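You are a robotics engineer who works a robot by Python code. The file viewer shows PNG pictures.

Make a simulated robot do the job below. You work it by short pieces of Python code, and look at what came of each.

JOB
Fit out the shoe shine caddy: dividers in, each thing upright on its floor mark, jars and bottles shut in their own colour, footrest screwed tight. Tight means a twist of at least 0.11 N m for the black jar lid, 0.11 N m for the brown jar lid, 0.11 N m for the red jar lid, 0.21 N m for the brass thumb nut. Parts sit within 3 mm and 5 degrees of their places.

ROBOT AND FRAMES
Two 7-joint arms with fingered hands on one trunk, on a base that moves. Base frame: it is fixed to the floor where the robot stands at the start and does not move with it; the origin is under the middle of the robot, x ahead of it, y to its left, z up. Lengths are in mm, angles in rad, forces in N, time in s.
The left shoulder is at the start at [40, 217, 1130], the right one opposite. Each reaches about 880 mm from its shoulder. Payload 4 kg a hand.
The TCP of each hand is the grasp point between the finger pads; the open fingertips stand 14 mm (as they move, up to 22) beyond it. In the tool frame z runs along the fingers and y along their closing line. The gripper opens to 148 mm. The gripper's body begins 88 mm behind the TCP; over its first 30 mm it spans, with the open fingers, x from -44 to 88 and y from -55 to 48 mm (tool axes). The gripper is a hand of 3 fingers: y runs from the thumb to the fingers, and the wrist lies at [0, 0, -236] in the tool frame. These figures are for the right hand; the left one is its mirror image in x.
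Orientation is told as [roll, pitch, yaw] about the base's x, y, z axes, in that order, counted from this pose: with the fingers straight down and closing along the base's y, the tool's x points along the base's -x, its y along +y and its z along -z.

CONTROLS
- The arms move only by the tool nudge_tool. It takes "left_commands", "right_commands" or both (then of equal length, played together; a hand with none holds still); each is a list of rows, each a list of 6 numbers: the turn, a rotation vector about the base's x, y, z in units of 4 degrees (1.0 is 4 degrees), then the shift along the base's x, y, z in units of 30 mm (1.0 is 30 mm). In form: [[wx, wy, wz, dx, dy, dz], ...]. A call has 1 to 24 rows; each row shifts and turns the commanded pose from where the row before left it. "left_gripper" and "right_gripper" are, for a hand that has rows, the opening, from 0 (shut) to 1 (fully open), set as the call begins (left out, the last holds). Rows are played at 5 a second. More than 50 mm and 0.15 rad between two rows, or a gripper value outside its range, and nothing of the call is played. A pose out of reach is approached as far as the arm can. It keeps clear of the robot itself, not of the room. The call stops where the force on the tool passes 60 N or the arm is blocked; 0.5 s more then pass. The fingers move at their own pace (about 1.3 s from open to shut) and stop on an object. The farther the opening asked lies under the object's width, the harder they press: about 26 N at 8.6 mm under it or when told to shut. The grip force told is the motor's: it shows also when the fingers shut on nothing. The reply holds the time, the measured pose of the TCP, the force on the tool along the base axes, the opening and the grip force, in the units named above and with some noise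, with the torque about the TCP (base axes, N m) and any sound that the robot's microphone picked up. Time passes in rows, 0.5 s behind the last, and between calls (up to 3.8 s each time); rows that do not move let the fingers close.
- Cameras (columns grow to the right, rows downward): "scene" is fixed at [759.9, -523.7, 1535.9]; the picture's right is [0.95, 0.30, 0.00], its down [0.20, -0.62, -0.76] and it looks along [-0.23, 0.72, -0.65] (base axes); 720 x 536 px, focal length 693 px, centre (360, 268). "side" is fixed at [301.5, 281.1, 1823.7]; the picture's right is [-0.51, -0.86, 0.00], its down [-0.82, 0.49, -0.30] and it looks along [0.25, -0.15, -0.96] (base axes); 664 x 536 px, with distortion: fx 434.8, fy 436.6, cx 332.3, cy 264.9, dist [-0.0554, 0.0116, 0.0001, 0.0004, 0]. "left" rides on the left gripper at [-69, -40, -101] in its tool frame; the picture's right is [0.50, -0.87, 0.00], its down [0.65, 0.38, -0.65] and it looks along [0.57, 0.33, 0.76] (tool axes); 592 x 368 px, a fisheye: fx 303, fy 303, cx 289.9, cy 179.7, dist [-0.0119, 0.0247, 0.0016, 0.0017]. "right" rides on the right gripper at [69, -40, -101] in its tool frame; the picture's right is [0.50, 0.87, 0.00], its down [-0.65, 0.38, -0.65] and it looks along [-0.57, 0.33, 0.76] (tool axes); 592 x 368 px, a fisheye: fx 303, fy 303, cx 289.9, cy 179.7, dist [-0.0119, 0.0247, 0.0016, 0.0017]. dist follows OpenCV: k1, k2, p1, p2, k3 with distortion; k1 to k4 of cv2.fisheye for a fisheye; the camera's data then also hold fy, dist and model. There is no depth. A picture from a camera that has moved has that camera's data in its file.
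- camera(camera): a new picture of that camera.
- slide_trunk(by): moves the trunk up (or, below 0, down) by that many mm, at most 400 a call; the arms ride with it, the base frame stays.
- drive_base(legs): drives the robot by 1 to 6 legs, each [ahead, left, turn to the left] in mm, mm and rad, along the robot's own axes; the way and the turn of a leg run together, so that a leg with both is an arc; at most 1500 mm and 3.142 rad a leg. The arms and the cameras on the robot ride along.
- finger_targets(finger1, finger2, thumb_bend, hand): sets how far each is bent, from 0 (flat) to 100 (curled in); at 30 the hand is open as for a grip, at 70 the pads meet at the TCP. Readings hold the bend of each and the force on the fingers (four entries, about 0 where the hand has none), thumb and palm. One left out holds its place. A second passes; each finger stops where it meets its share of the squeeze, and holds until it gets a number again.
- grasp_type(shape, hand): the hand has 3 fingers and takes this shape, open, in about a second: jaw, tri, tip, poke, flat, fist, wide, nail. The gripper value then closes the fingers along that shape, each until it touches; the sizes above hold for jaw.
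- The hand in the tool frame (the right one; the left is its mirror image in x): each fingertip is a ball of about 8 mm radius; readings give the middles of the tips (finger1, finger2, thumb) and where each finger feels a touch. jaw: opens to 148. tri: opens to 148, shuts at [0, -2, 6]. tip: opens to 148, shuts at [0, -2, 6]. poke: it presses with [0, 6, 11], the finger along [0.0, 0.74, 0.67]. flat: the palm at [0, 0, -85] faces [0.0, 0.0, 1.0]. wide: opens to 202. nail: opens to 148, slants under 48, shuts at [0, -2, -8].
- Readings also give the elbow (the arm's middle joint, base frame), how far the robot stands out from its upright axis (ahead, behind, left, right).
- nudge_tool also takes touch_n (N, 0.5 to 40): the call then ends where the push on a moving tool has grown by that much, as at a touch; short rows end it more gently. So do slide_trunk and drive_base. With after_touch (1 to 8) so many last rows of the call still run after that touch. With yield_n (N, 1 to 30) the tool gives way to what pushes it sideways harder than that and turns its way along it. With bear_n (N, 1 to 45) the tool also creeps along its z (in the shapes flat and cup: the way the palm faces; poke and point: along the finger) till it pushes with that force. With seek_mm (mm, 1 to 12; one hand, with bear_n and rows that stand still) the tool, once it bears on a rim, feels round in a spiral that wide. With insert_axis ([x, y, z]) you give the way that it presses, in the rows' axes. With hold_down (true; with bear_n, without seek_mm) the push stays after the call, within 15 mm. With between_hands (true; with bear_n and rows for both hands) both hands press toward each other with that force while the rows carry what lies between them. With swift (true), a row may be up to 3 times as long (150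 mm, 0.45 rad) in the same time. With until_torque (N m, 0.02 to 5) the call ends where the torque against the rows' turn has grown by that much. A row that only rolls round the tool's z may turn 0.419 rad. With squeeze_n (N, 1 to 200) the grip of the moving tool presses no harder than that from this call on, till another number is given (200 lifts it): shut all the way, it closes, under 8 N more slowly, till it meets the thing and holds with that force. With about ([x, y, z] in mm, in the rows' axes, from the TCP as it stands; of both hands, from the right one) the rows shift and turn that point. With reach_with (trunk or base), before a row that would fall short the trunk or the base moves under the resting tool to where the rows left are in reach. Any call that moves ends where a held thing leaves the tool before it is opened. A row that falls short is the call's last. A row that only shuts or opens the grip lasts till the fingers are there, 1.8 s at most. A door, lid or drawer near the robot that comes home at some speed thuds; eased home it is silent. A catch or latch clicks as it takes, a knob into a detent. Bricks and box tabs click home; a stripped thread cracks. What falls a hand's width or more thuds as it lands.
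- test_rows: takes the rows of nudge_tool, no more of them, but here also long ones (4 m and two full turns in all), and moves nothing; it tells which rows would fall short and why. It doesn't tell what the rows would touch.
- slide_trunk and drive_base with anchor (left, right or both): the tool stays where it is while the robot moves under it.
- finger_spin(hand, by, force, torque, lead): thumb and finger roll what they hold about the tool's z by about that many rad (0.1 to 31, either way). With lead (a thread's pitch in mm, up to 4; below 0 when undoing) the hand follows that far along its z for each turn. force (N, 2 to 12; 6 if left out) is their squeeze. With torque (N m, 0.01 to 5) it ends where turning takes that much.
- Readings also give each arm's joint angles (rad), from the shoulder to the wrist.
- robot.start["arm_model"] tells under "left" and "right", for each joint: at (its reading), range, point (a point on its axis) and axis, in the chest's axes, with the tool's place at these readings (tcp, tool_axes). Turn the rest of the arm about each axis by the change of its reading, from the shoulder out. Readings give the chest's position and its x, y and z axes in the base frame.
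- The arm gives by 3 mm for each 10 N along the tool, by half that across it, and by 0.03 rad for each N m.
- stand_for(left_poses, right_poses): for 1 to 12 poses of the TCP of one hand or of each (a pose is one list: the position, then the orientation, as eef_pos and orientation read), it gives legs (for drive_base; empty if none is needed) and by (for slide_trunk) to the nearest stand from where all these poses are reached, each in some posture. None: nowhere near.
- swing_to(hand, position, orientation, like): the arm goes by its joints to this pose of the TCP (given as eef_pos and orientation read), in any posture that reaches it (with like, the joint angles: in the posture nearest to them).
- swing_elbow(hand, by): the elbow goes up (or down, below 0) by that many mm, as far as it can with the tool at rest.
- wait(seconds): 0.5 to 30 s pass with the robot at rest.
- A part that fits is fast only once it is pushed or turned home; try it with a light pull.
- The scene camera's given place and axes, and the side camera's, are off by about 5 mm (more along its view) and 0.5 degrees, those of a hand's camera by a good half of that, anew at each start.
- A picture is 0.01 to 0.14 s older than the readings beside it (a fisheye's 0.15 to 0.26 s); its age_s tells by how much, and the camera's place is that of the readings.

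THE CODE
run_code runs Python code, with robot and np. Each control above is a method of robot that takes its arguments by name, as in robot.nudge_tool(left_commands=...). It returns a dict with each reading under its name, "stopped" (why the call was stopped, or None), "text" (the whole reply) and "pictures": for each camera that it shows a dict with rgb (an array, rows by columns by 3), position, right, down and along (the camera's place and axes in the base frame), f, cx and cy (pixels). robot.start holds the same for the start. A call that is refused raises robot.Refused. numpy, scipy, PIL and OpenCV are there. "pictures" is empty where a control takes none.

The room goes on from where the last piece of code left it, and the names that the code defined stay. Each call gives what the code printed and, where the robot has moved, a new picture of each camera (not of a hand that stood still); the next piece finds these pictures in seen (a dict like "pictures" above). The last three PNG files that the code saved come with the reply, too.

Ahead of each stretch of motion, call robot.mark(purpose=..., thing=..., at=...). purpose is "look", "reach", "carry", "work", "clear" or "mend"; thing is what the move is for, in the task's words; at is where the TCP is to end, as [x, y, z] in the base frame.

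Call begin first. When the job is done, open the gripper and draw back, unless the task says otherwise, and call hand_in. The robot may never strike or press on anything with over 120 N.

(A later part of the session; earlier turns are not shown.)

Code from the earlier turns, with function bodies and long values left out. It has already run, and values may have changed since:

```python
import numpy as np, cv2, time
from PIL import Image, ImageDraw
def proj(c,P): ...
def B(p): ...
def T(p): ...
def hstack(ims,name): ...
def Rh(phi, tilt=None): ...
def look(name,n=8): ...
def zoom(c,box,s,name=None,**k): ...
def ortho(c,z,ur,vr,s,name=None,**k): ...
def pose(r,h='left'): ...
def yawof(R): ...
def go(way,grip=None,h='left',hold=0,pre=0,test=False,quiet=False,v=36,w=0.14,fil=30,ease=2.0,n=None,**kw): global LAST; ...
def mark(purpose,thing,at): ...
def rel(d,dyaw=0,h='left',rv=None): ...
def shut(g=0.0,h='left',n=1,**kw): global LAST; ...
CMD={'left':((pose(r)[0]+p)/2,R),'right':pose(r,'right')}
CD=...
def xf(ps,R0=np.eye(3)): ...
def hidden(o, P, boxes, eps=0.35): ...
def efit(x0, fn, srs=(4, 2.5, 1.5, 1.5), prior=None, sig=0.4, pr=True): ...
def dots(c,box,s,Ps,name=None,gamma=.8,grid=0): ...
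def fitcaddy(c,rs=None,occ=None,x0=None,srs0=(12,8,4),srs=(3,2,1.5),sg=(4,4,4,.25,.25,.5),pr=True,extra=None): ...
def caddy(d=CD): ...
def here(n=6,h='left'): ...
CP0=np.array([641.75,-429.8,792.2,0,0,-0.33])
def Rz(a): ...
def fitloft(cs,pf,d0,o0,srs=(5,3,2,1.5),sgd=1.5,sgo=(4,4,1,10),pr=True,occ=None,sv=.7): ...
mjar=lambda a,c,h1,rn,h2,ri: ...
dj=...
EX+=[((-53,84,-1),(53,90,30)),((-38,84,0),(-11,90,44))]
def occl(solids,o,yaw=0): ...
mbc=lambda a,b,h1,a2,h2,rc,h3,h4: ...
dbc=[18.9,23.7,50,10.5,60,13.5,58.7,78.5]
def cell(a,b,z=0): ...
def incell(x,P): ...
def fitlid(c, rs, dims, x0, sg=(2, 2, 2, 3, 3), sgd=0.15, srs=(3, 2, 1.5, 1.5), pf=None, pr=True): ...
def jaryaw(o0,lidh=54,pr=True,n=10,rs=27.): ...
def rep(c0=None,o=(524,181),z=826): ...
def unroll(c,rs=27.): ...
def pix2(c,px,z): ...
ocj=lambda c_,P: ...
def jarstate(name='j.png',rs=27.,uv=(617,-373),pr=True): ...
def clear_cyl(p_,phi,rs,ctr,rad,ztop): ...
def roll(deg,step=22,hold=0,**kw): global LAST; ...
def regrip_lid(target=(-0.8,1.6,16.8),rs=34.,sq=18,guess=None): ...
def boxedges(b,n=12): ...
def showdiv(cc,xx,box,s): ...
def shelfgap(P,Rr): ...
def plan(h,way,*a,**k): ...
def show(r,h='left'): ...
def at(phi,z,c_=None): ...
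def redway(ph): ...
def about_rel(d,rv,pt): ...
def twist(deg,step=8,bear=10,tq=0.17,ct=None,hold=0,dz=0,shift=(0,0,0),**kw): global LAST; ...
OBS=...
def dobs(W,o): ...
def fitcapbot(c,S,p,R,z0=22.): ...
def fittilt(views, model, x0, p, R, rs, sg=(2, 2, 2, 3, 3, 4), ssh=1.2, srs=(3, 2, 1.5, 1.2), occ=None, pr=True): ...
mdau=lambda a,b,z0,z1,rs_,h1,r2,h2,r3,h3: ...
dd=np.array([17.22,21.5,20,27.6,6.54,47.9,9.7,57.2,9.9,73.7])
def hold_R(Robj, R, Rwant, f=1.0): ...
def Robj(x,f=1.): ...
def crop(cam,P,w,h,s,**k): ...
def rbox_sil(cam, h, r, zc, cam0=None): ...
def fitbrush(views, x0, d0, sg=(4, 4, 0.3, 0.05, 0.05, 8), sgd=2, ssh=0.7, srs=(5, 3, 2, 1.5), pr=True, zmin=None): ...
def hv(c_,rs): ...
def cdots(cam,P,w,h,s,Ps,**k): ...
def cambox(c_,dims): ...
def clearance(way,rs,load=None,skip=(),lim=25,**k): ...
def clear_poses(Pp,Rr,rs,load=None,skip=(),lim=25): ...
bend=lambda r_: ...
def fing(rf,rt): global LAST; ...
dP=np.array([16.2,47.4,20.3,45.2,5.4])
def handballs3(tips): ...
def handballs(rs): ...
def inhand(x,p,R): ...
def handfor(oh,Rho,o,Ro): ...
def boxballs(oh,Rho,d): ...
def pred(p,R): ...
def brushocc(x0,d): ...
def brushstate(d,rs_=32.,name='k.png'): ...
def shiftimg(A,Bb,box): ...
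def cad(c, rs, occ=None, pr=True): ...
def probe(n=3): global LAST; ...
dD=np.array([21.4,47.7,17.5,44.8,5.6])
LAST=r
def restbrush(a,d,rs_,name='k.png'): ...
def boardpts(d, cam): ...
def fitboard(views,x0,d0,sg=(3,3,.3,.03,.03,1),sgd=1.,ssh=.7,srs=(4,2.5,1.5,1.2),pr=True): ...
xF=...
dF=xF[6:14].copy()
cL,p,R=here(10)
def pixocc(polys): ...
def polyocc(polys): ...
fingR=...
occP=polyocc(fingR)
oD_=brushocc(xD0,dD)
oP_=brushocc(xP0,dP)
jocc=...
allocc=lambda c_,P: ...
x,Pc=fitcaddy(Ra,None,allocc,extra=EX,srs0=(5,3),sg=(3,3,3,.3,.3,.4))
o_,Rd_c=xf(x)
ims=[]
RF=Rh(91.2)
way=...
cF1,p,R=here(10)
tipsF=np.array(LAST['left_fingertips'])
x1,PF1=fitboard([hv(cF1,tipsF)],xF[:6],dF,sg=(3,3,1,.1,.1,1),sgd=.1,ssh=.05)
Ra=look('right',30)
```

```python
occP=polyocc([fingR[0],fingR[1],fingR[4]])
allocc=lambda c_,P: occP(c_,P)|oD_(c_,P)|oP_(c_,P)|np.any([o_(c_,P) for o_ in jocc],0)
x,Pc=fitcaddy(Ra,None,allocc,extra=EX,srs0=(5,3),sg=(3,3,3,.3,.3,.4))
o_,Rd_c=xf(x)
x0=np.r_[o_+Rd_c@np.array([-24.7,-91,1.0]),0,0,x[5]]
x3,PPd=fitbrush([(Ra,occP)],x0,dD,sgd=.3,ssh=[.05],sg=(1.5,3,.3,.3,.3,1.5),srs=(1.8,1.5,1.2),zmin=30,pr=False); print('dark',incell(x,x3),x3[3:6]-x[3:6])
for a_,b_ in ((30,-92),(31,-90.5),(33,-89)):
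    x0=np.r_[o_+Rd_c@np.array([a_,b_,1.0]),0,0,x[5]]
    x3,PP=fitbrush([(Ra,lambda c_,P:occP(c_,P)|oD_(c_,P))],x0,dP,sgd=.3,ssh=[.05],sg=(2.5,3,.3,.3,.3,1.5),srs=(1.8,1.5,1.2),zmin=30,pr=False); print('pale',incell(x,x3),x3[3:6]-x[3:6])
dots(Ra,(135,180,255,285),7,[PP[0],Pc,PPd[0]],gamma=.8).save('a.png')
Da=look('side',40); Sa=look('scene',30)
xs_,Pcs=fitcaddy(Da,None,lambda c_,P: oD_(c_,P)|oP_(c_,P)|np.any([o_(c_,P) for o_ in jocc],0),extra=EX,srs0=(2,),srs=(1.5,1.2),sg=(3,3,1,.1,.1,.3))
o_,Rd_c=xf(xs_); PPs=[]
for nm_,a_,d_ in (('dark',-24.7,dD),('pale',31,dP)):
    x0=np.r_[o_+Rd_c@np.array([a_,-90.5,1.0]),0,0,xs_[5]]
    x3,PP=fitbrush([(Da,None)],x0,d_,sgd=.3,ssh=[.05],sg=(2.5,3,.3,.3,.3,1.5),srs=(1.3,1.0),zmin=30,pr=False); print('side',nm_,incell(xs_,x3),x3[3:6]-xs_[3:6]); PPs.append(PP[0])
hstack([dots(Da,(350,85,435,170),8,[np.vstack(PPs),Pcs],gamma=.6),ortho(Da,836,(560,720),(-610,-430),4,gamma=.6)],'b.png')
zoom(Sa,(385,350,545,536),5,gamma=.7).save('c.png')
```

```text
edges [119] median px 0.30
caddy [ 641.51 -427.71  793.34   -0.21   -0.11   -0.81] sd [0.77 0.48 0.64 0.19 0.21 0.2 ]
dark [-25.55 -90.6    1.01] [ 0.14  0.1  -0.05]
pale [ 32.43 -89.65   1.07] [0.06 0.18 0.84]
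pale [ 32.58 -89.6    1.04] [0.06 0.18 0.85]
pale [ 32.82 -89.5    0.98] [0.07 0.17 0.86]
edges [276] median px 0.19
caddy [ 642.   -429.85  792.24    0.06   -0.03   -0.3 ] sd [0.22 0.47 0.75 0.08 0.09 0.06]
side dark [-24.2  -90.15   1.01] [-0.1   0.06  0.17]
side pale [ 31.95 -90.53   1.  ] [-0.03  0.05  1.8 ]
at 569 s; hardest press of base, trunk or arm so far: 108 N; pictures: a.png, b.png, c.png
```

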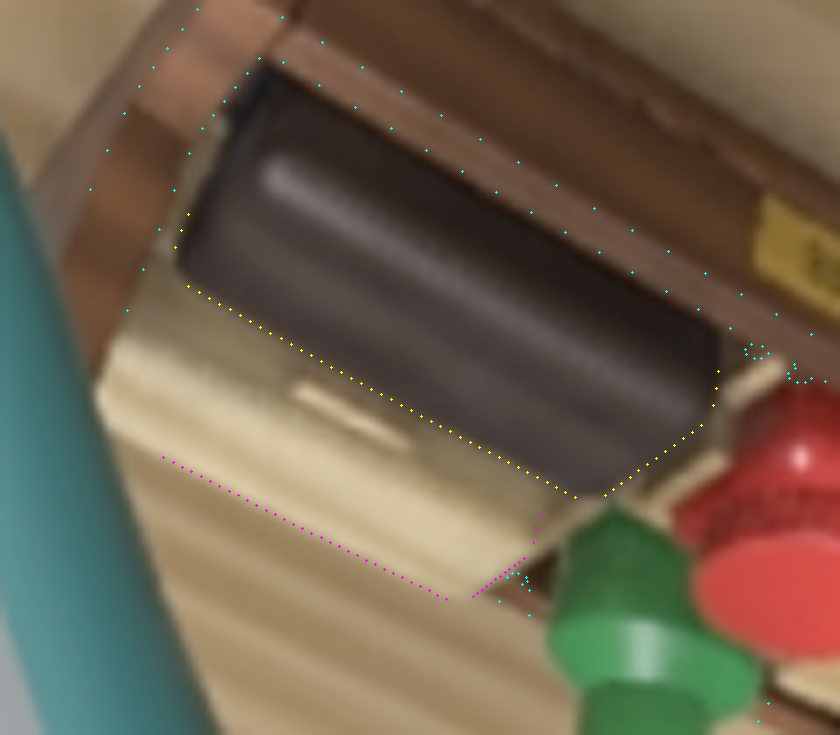

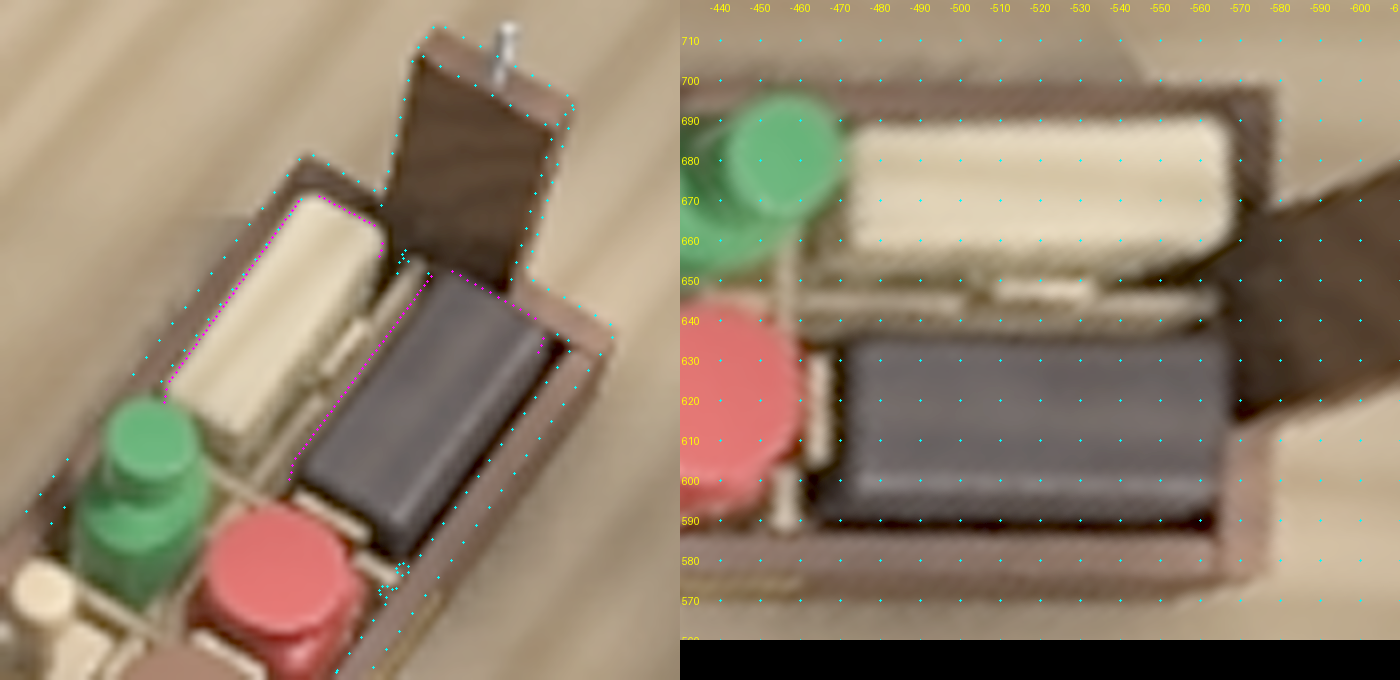

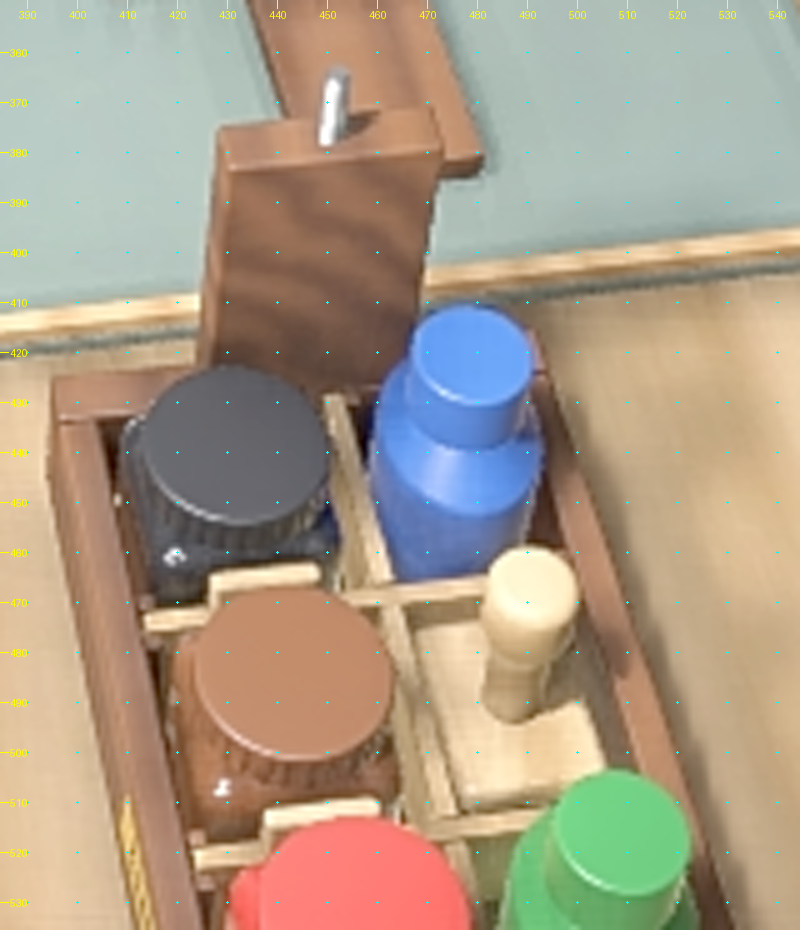

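```python
def circfit(c,ctr,r,z,occ=None,srs=(3,2,1.5),arc=None):
    th=np.linspace(0,2*np.pi,60,endpoint=False); U=np.c_[np.cos(th),np.sin(th),0*th]; Dv=np.c_[-np.sin(th),np.cos(th),0*th]
    X0=np.r_[ctr[:2],r]
    def f(x,vis):
        P=np.r_[x[:2],z]+x[2]*U; v=None
        if vis:
            v=np.ones(60,bool); uv=proj(c,B(P)); H_,W_=c['rgb'].shape[:2]; v&=(uv[:,1]<H_-4)
            if occ: v&=~occ(c,P)
        return [(c,P,Dv,v)]
    x,sd=efit(X0,f,srs=srs,prior=lambda x:(x-X0)/np.array([4,4,.7]),pr=False); return x,np.r_[x[:2],z]+x[2]*U
items=[('black',-24.47,117.75,22.0,850),('brown',-24.47,56.75,22.0,850),('red',-24.47,-4.25,22.0,850),('blue',30.64,117.75,13.5,871.5),('dauber',30.64,56.75,9.5,866),('green',30.64,-4.25,13.5,871.5)]
xsc,Pcsc=fitcaddy(Sa,None,lambda c_,P: np.any([o_(c_,P) for o_ in jocc],0),extra=EX,srs0=(3,),srs=(2,1.5),sg=(3,3,1,.1,.1,.3))
for cam_,xc_,nm_ in ((Sa,xsc,'scene'),(Da,xs_,'side')):
    o_,Rd_c=xf(xc_); PPs=[]
    for n_,a_,b_,r_,z_ in items:
        ct=o_+Rd_c@np.array([a_,b_,z_-792.2]); xx,PP=circfit(cam_,ct,r_,ct[2],srs=(2,1.5) if nm_=='scene' else (1.2,1)); PPs.append(PP)
        print(nm_,n_,(incell(xc_,np.r_[xx[:2],ct[2]])[:2]-[a_,b_]).round(1),xx[2].round(1))
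    if nm_=='scene': dots(Sa,(385,350,545,536),5,[np.vstack(PPs),Pcsc],gamma=.7).save('a.png')
```

```text
edges [127] median px 0.21
caddy [ 641.62 -428.92  792.49   -0.      0.05   -0.58] sd [0.25 0.51 0.69 0.09 0.09 0.1 ]
scene black [-1.2 -3.8] 22.4
scene brown [-0.3 -0.3] 23.6
scene red [1.5 0. ] 21.9
scene blue [-1.5 -1. ] 14.1
scene dauber [-2.3  0.7] 10.1
scene green [-1.1 -0.9] 14.0
side black [-1.6  0.4] 22.4
side brown [-1.2 -1.2] 23.3
side red [1.  3.8] 22.2
side blue [-0.3 -1.7] 13.0
side dauber [-2.7 -0. ] 9.4
side green [-2.  -0.8] 13.9
at 569 s; hardest press of base, trunk or arm so far: 108 N; pictures: a.png
```

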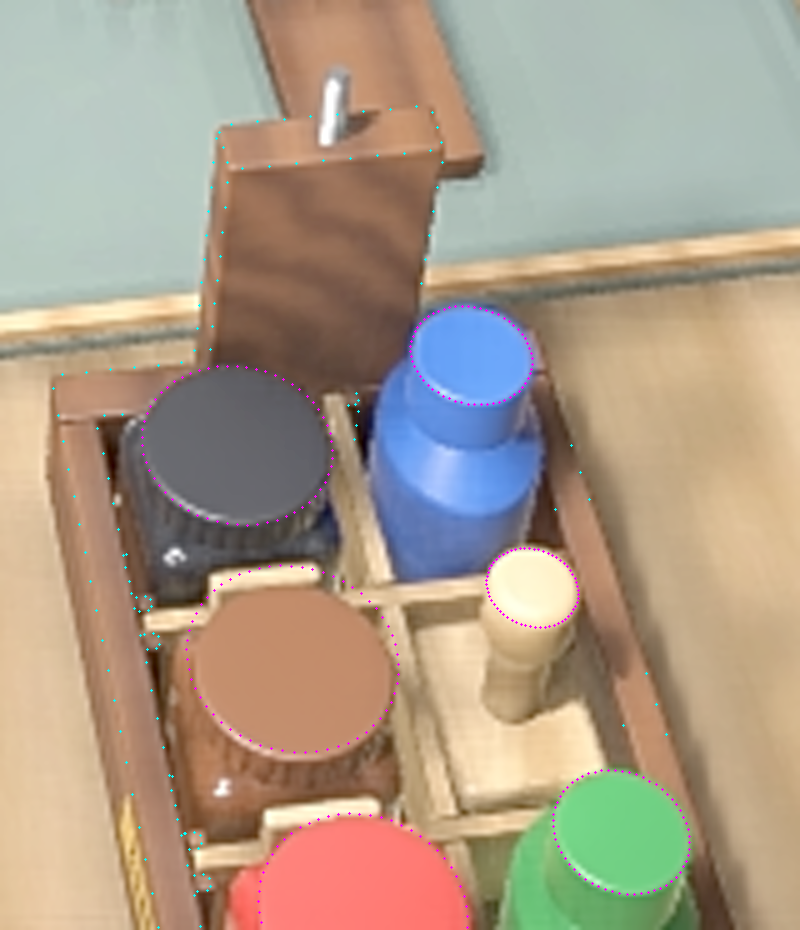

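```python
def tocp(c,x):
    o,Rd=xf(x); o0,R0c=xf(np.array(CP0)); Q=R0c@Rd.T; c2=dict(c)
    c2['position']=B(o0+Q@(T(c['position'])-o))
    for k_ in ('right','down','along'): c2[k_]=B(Q@T(np.array(c[k_])))
    return c2
V3=[tocp(Sa,xsc),tocp(Da,xs_),tocp(Ra,x)]
sol={'black':(mjar(*dj)+[{'r':[(22,43),(22,56)]}],-24.47,117.75),'brown':(mjar(*dj)+[{'r':[(22,43),(22,56)]}],-24.47,56.75),'red':(mjar(*dj)+[{'r':[(22,43),(22,56)]}],-24.47,-4.25),
     'blue':(mbc(*dbc),30.64,117.75),'green':(mbc(*dbc),30.64,-4.25),'dauber':(mdau(*dd),30.64,56.75)}
def occ_others(n_,zmin):
    os2=[occl(m_,cell(a_,b_),CP0[5]) for k_,(m_,a_,b_) in sol.items() if k_!=n_]
    def occ(c_,P):
        o=np.any([q_(c_,P) for q_ in os2],0)|(P[:,2]<792.2+zmin)
        o|=hidden(Rz(CP0[5]).T@(T(c_['position'])-cell(0,0)),(P-cell(0,0))@Rz(CP0[5]),caddy(CD)[1]+EX)
        if c_ is V3[2]: o|=occP(c_,P)
        uv=proj(c_,B(P)); o|=uv[:,1]>c_['rgb'].shape[0]-4
        return o
    return occ
mjl=lambda a,c,h1,rl,h2,h3:[{'box':(a,a,0,h1,c)},{'r':[(rl,h2),(rl,h3)]}]
ims=[]; allP=[[],[],[]]
for n_,pf,d0 in (('dauber',mdau,dd),('blue',mbc,dbc),('green',mbc,dbc),('black',mjl,[23.17,7.38,42.3,22,44,56]),('brown',mjl,[23.17,7.38,42.3,22,44,56]),('red',mjl,[23.17,7.38,42.3,22,44,56])):
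    _,a_,b_=sol[n_]
    o4,d4,PP=fitloft([(v_,None) for v_ in V3],pf,np.array(d0,float),np.r_[cell(a_,b_,0.3),-.3],srs=(2,1.5,1.2),sgd=.5,sgo=(3,3,.3,3),pr=False,occ=occ_others(n_,22),sv=.4)
    print(n_,(incell(np.array(CP0),o4)-[a_,b_,0]).round(1),'yaw',(o4[3]-CP0[5]).round(1),d4.round(1),[len(q_) for q_ in PP])
    for j in range(3): allP[j].append(PP[j])
dots(V3[0],(385,390,545,536),6,[np.vstack(allP[0])],gamma=.7).save('a.png')
hstack([dots(V3[1],(320,125,410,215),7,[np.vstack(allP[1])],gamma=.6),dots(V3[2],(205,225,305,315),7,[np.vstack(allP[2])],gamma=.7)],'b.png')
```

```text
dauber [-1.9  0.6  0.5] yaw 4.3 [16.4 21.5 20.  28.4  6.7 48.3 10.  57.4 10.  73. ] [176, 177, 177]
blue [-1.2 -0.8  0.4] yaw 0.5 [19.3 23.8 49.7 10.5 60.  14.  59.8 78.1] [127, 78, 0]
green [-1.2 -1.   0.4] yaw -1.2 [19.2 23.9 49.7 10.6 60.1 14.  59.9 78. ] [86, 127, 129]
black [-1.5 -1.8 -0. ] yaw 1.9 [23.3  7.4 42.2 22.6 44.1 55.1] [96, 68, 44]
brown [-0.4 -1.9  0.1] yaw 0.1 [22.9  7.5 42.2 22.6 44.2 55.3] [95, 95, 28]
red [ 1.8  1.1 -0.1] yaw 1.3 [23.3  7.3 42.6 22.4 43.7 54.9] [33, 96, 91]
at 569 s; hardest press of base, trunk or arm so far: 108 N; pictures: a.png, b.png
```

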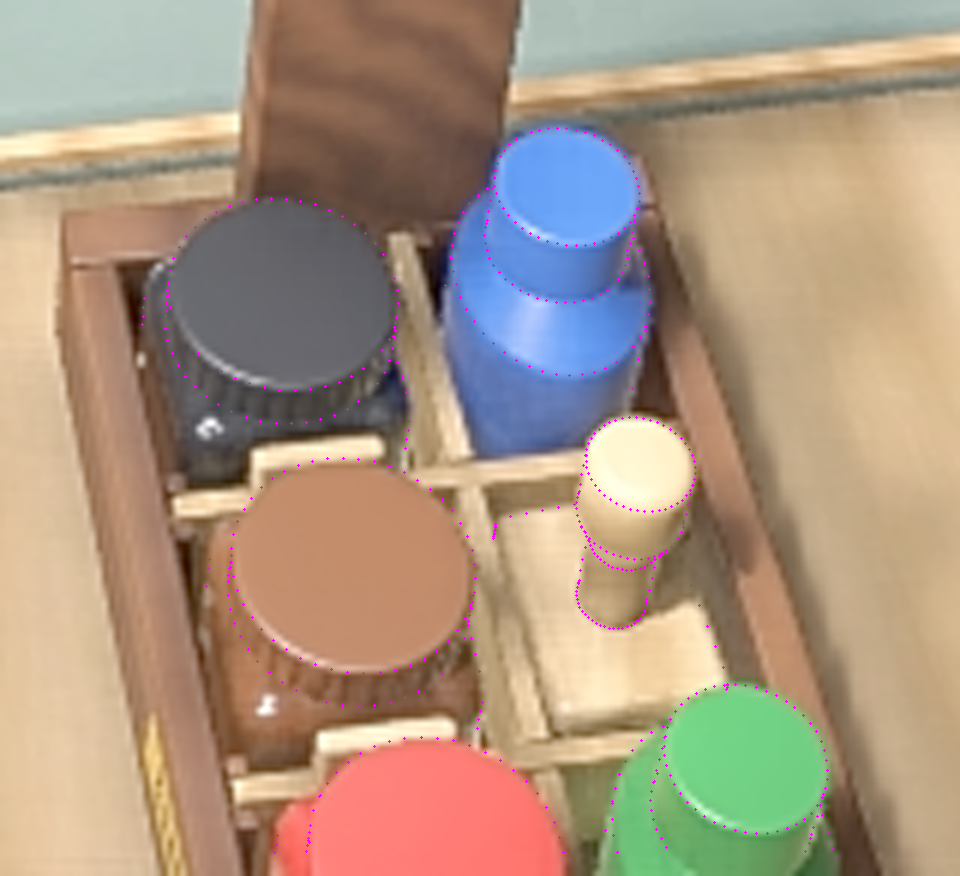

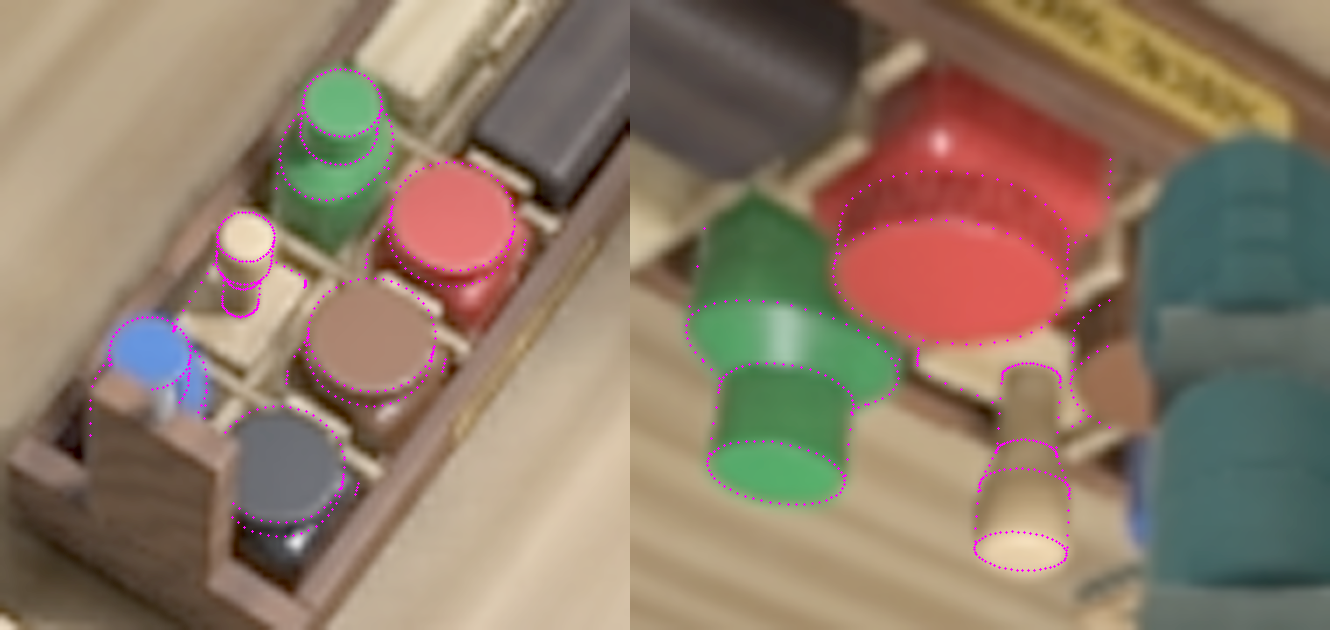

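```python
tipsL=np.array([[-24.3,14,6],[24.3,14,6],[0,-48,6]])
xL_,PcL=cad(cL,tipsL,lambda c_,P: oD_(c_,P)|oP_(c_,P)|np.any([o_(c_,P) for o_ in jocc],0))
VL=tocp(cL,xL_)
for nm_,v_ in (('scene',V3[0]),('side',V3[1]),('right',V3[2]),('left',VL)):
    for n_ in ('black','brown','red'):
        if nm_=='left' and n_!='red': continue
        if nm_=='right' and n_!='red': continue
        _,a_,b_=sol[n_]
        oo=occ_others(n_,22)
        o4,d4,PP=fitloft([(v_,None)],mjl,np.array([23.17,7.38,42.3,22.5,44,55.1]),np.r_[cell(a_,b_,0.),-.3],srs=(5,3,2) if nm_=='left' else (2,1.5,1.2),sgd=.1,sgo=(3,3,.05,3),pr=False,occ=lambda c_,P:oo(c_,P)|(proj(c_,B(P))[:,1]<3),sv=.02)
        print(nm_,n_,(incell(np.array(CP0),o4)-[a_,b_,0]).round(1),'yaw',(o4[3]-CP0[5]).round(1),len(PP[0]))
        if nm_=='left': dots(VL,(180,0,480,200),4,[PP[0]],gamma=.5).save('a.png')
hstack([ortho(V3[0],847.3,(570,715),(-470,-270),4,gamma=.7),ortho(V3[1],847.3,(570,715),(-470,-270),4,gamma=.6)],'b.png')
hstack([ortho(V3[0],820.5,(570,715),(-470,-270),4,gamma=.7),ortho(V3[1],820.5,(570,715),(-470,-270),4,gamma=.6)],'c.png')
```

```text
edges [97] median px 0.18
caddy [ 641.83 -428.56  793.05    0.      0.02   -0.32] sd [0.12 0.29 0.29 0.15 0.11 0.07]
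scene black [-0.9 -1.9 -0. ] yaw 2.5 96
scene brown [-0.1 -1.9 -0. ] yaw -1.0 96
scene red [ 2.2  0.8 -0. ] yaw 1.4 32
side black [-2.1 -1.7  0. ] yaw 0.2 68
side brown [-0.4 -2.   0. ] yaw 0.6 95
side red [ 1.5  1.9 -0. ] yaw 0.8 96
right red [ 0.5  0.1 -0. ] yaw -1.0 91
left red [1.7 0.1 0. ] yaw -1.4 31
at 569 s; hardest press of base, trunk or arm so far: 108 N; pictures: a.png, b.png, c.png
```

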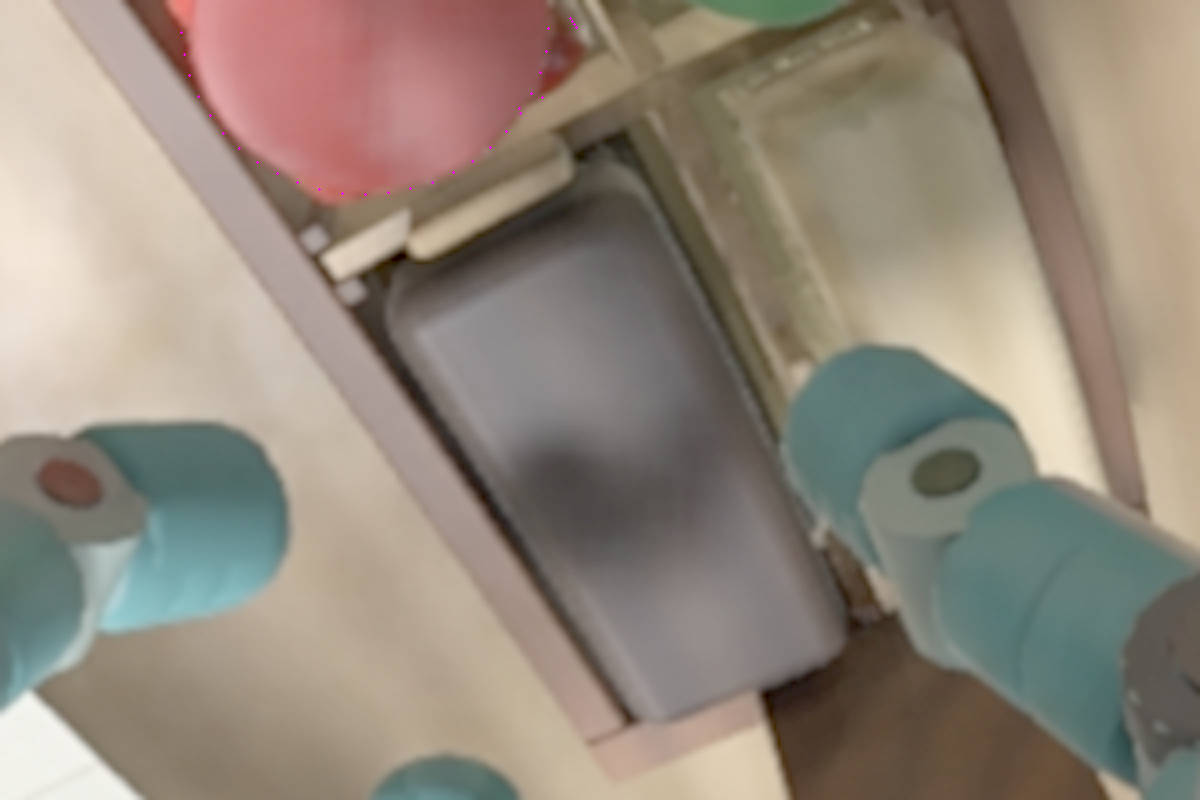

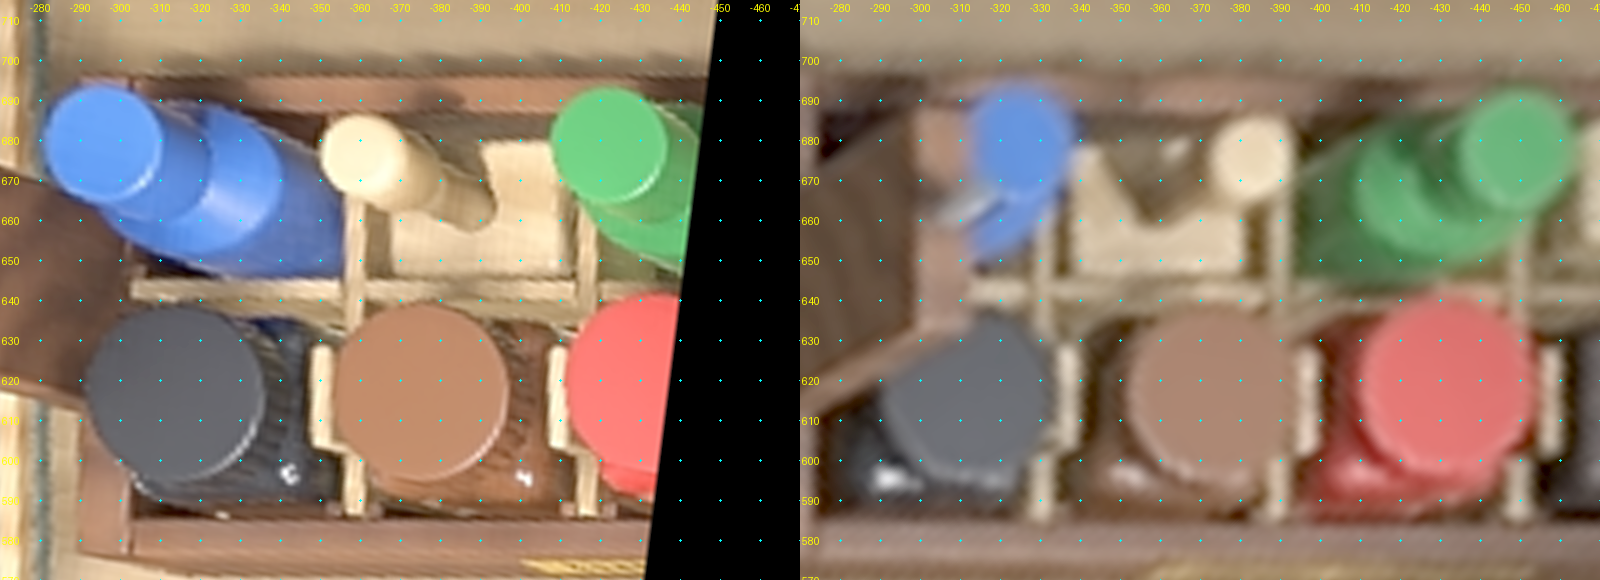

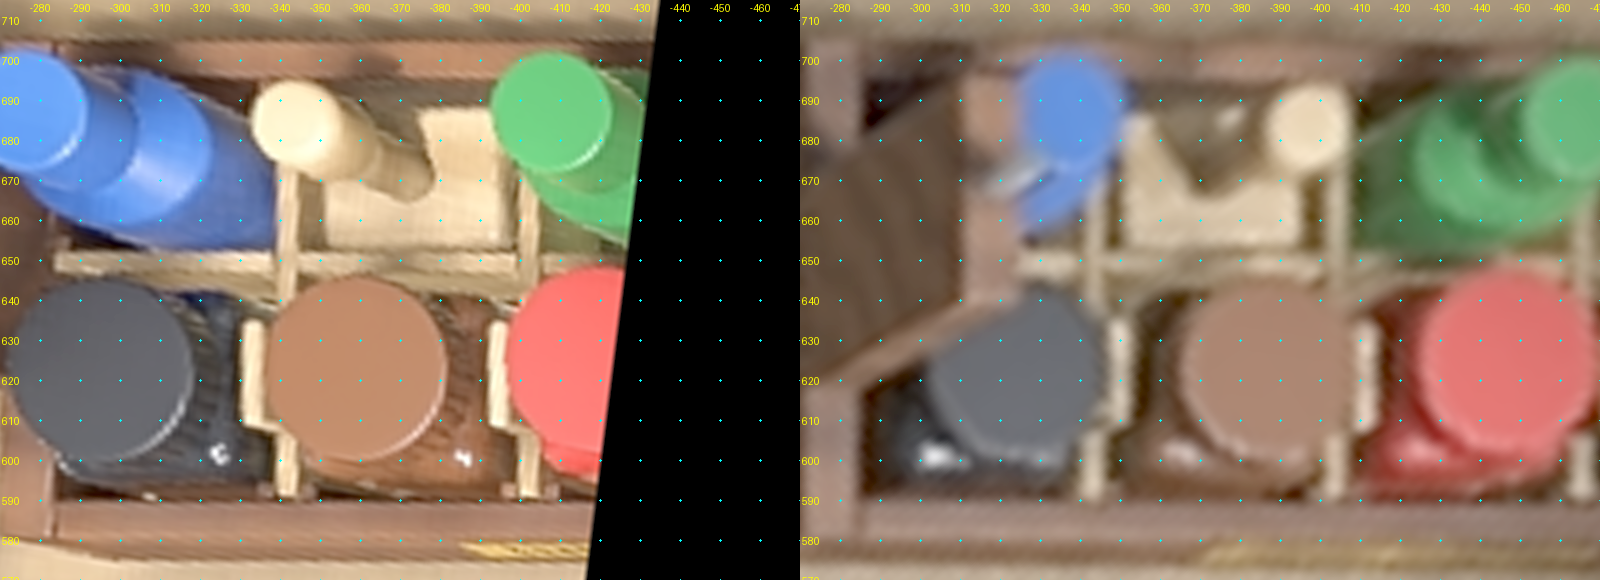

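```python
im=ortho(cF1,797,(610,740),(-90,50),6,gamma=.7); d_=ImageDraw.Draw(im)
pg_=p+np.array([2.2,0,0]); Rg_=Rh(91.45)
for r_,col in ((50,(255,0,255)),(42,(255,255,0))):
    for an in (91.45+30,91.45+150,1.45):
        cu_,cv_=pg_[0]+r_*np.cos(np.radians(an)),pg_[1]+r_*np.sin(np.radians(an))
        X,Y=(50-cv_)*6,(740-cu_)*6; d_.ellipse([X-60,Y-60,X+60,Y+60],outline=col)
im.save('a.png'); print(im.size, LAST['text'])
```

```text
(840, 780) time: 568.9
left_eef_pos: [617.3, 271.4, 827.0]
left_orientation: [-0.003, 0.001, 2.035]
left_ft_force: [0.3, 0.3, -0.1]
left_mean force: [-0.13, 0.13, -0.13]
left_wrist_torque: [-0.01, 0.02, 0.0]
left_gripper_width: 83.2
left_finger_force: 0.1
left_shape: jaw
left_bend: [47.0, 47.0, 48.0]
left_finger forces: [0.1, 0.0, 0.0, 0.0, 0.0, 0.0]
left_fingertips: [[-43.4, 25.1, 6.4], [42.7, 25.2, 6.1], [-0.5, -50.2, 5.7]]
left_joint angles: [1.744, 1.229, -2.011, 1.855, -2.042, 1.525, 0.501]
left_elbow: [362.6, 367.6, 1142.7]
right_eef_pos: [590.8, -355.9, 965.1]
right_orientation: [-0.001, -0.003, 0.656]
right_ft_force: [-0.4, 1.1, 0.7]
right_mean force: [-0.23, -0.23, 0.16]
right_wrist_torque: [-0.03, -0.03, 0.03]
right_gripper_width: 148.0
right_finger_force: 0.0
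right_shape: jaw
right_bend: [30.0, 30.0, 30.0]
right_finger forces: [0.1, 0.0, 0.0, 0.1, 0.1, 0.0]
right_fingertips: [[71.1, 41.1, 6.0], [-71.0, 41.0, 5.6], [0.2, -82.1, 6.0]]
right_joint angles: [1.665, 0.862, -1.368, 2.468, -2.033, 2.087, 1.963]
right_elbow: [611.0, -636.2, 1162.4]
left joints allow a turn about the tool's z of: [3.491, -2.618]
trunk travel left (down, up): [-303.0, 203.0]
robot x, y, heading: [253.2, -204.4, 0.134]
stands out: [506.0, 276.0, 625.0, 543.0]
chest position: [253.6, -203.4, 1130.6]
chest axes: [[0.9909, 0.1344, -0.0037], [-0.1344, 0.9909, -0.0007], [0.0035, 0.0012, 1.0]]
hardest press of base, trunk or arm so far: 108 N
stops so far: 1
at 569 s; hardest press of base, trunk or arm so far: 108 N; pictures: a.png
```

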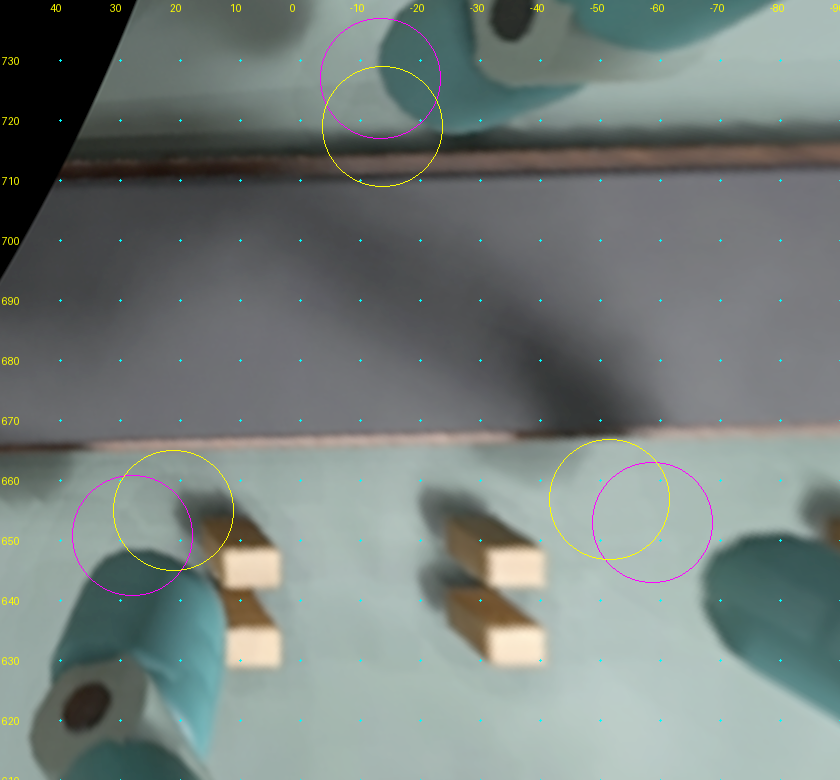

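```python
way=[rel([2.2,0.8,-14],-.25),rel([2.2,0.8,-22],-.25)]
go(way,v=12,quiet=True)
go([rel([0,0,-8])],v=2,ease=0,touch_n=2.5)
```

```text
t 571.2 uvz [677.7  -13.25 801.3 ] yaw 90.97 tilt [ 0.   -0.11] F [ 0.01 -0.45  0.4 ] M [ 0.    0.01 -0.01] open 83.6 grip 0.1 STOP: stopped in row 4 (left hand): the force on the tool changed by as much as was asked; the commanded pose now lies on the row's line, as far along as the tool got
   ff [0.0, 0.0, 0.0, 0.0, 0.0, 0.0] tips [[-43.6, 25.4, 6.0], [42.7, 25.2, 6.1], [-0.5, -50.2, 5.7]] q [1.674, 1.211, -2.009, 1.822, -2.042, 1.456, 0.511] elbow [ 491.  177. 1131.]
    ["left joints allow a turn about the tool's z of: [3.491, -2.618]"]
at 571 s; hardest press of base, trunk or arm so far: 108 N; pictures: scene, left, side
```

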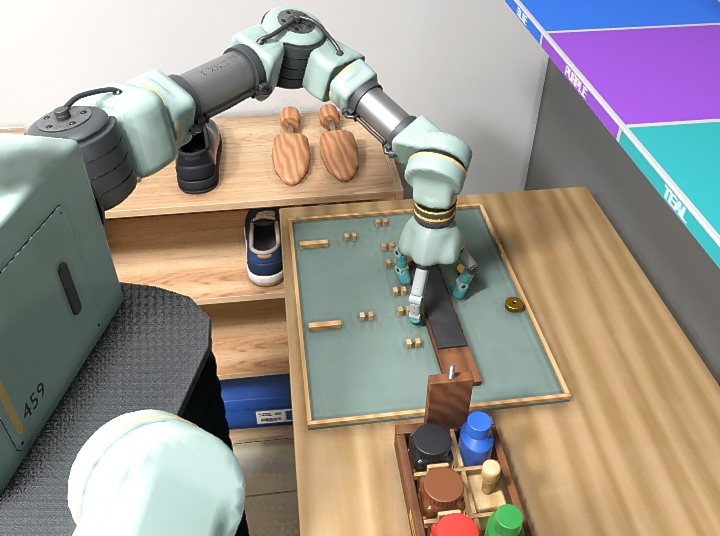

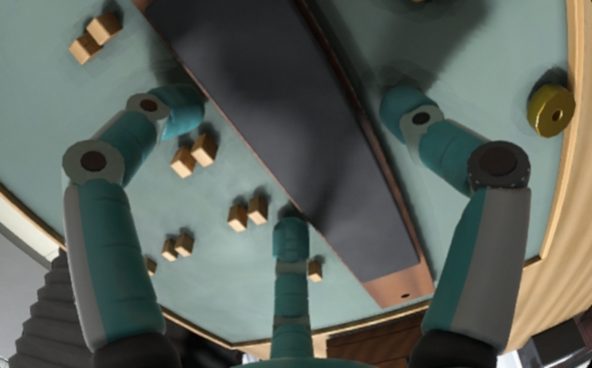

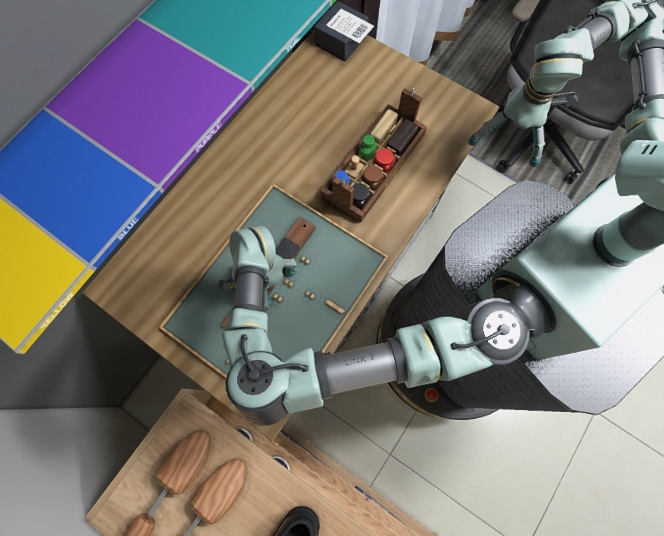

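```python
c,p,R=here(10); tipsF=np.array(LAST['left_fingertips'])
x1b,PF1=fitboard([hv(c,tipsF)],x1[:6],dF,sg=(3,3,1,.1,.1,1),sgd=.1,ssh=.05)
print('board in hand',R.T@(x1b[:3]-p),yawof(R)-90-x1b[5])
dots(c,(130,20,470,330),4,[PF1[0]],gamma=.5).save('a.png')
```

```text
cam tcp [676.31 -14.54 800.89] yaw 90.94 tilt [ 0.02 -0.16]
edges [150] median px 0.22
at [688.55 -27.38 782.66] tilt [-0.21 -0.22] yaw 1.27 dims [ 24.85 165.37   9.28 152.39   3.51  21.04  99.06   5.26] sd [0.08 0.17 0.21 0.07 0.1  0.04 0.06 0.1  0.1  0.1  0.09 0.05 0.09 0.08] shifts [-0.  0. -0.]
board in hand [ 12.99 -12.02  18.27] -0.331855200022374
at 571 s; hardest press of base, trunk or arm so far: 108 N; pictures: a.png
```

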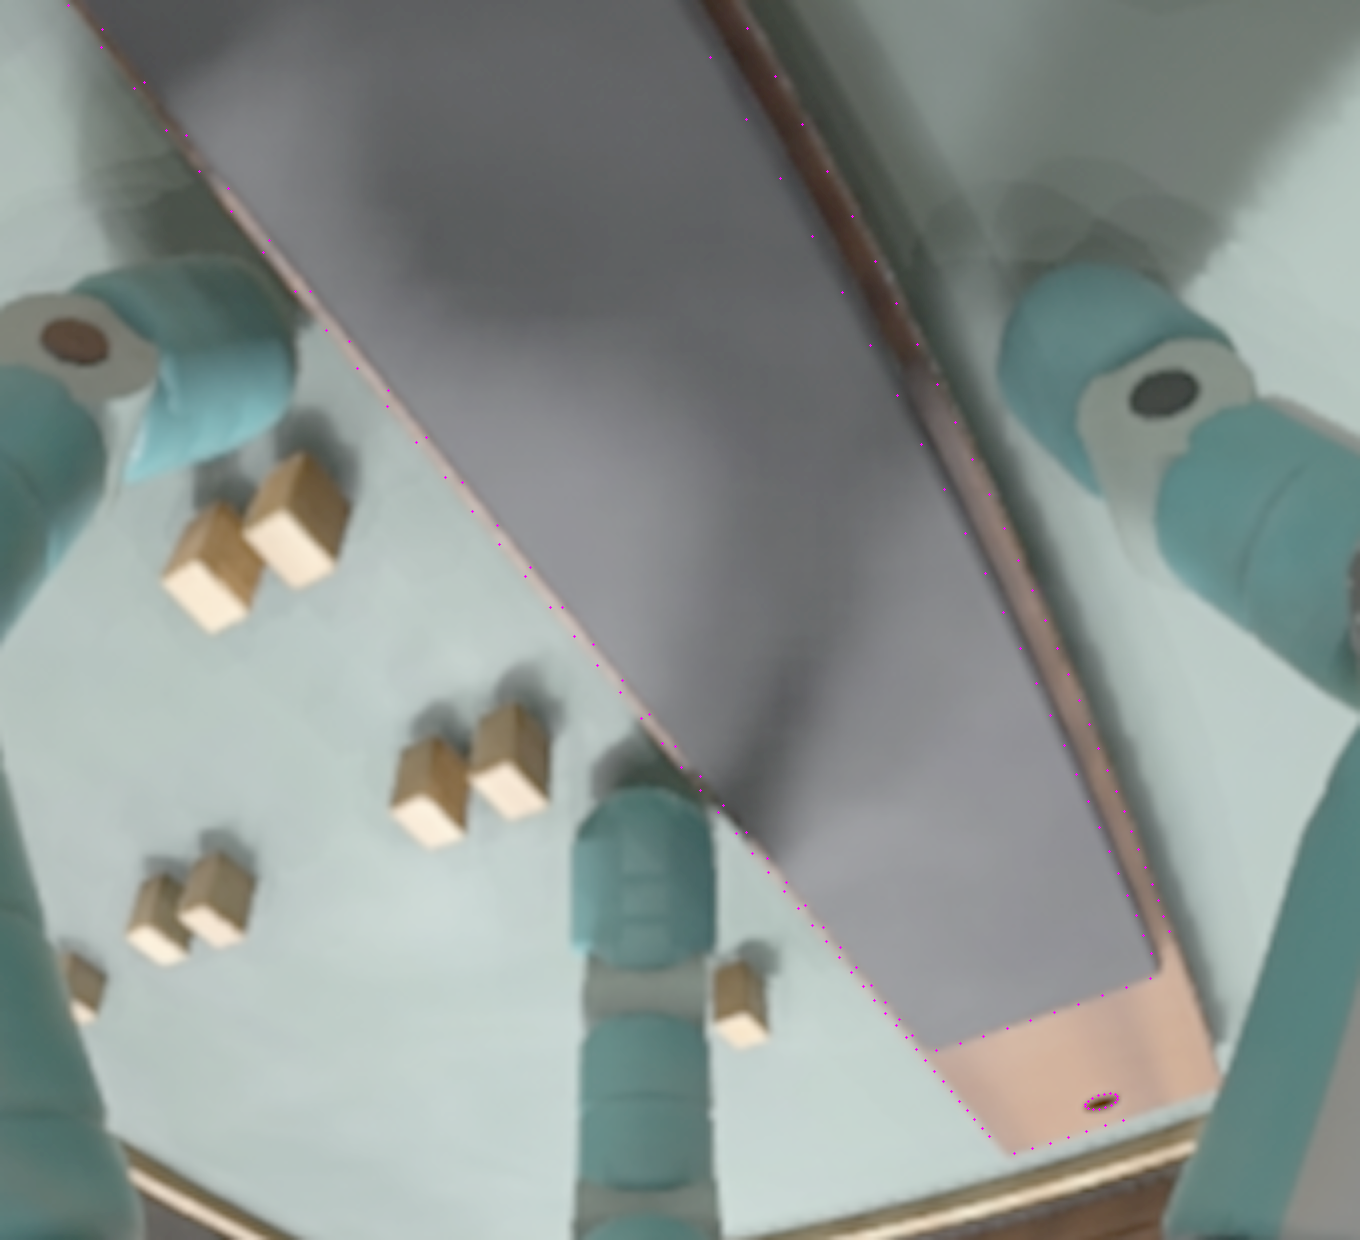

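```python
r=robot.nudge_tool(left_commands=[[0.]*6]*3,bear_n=4); LAST=r; show(r)
r=shut(0.0,n=4,bear_n=4,squeeze_n=18); CMD['left']=pose(r)
c,p,R=here(10); tipsF=np.array(LAST['left_fingertips'])
x1b,PF1=fitboard([hv(c,tipsF)],x1b[:6],dF,sg=(3,3,1,.5,.5,1),sgd=.1,ssh=.05)
print('board in hand',R.T@(x1b[:3]-p),yawof(R)-90-x1b[5])
dots(c,(130,20,470,330),4,[PF1[0]],gamma=.5).save('a.png')
```

```text
t 572.0 uvz [677.58 -13.74 801.  ] yaw 90.97 tilt [ 0.   -0.11] F [-0.45  0.21  4.8 ] M [0.09 0.14 0.01] open 83.8 grip 0.0 STOP: None
   ff [3.2, 2.2, 0.1, 0.0, 0.1, 0.0] tips [[-43.6, 25.4, 6.0], [42.7, 25.2, 6.1], [-0.5, -50.2, 5.7]] q [1.67, 1.21, -2.007, 1.819, -2.04, 1.454, 0.51] elbow [ 489.  176. 1132.]
    ["left joints allow a turn about the tool's z of: [3.491, -2.618]", 'left_touch: [[-44.7, 25.8, 14.7], [44.5, 25.0, 15.1], -]']
t 574.0 uvz [677.24 -13.04 800.8 ] yaw 91.02 tilt [-0.11 -0.  ] F [-1.44  1.88  2.  ] M [0.12 0.01 0.01] open 67.0 grip 17.6 STOP: None
   ff [4.6, 1.5, 0.0, 0.1, 2.8, 0.0] tips [[-32.7, 19.6, 4.5], [32.9, 19.3, 4.6], [0.3, -43.0, 5.7]] q [1.672, 1.21, -2.007, 1.819, -2.042, 1.457, 0.51] elbow [ 489.  176. 1132.]
    ["left joints allow a turn about the tool's z of: [3.491, -2.618]", 'left_touch: [[-33.1, 15.2, 11.1], [32.8, 12.7, 7.2], [-0.3, -37.3, 6.4]]']
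cam tcp [675.83 -14.28 800.38] yaw 91.02 tilt [-0.08 -0.03]
edges [138] median px 0.20
at [688.45 -26.89 782.39] tilt [-0.25 -0.99] yaw 1.17 dims [ 24.91 165.37   9.29 152.36   3.49  21.12  99.07   5.28] sd [0.1  0.18 0.26 0.09 0.31 0.04 0.06 0.1  0.1  0.1  0.09 0.06 0.09 0.09] shifts [-0.  0. -0.]
board in hand [ 12.83 -12.41  17.98] -0.14664117294110035
at 574 s; hardest press of base, trunk or arm so far: 108 N; pictures: scene, left, side, a.png
```

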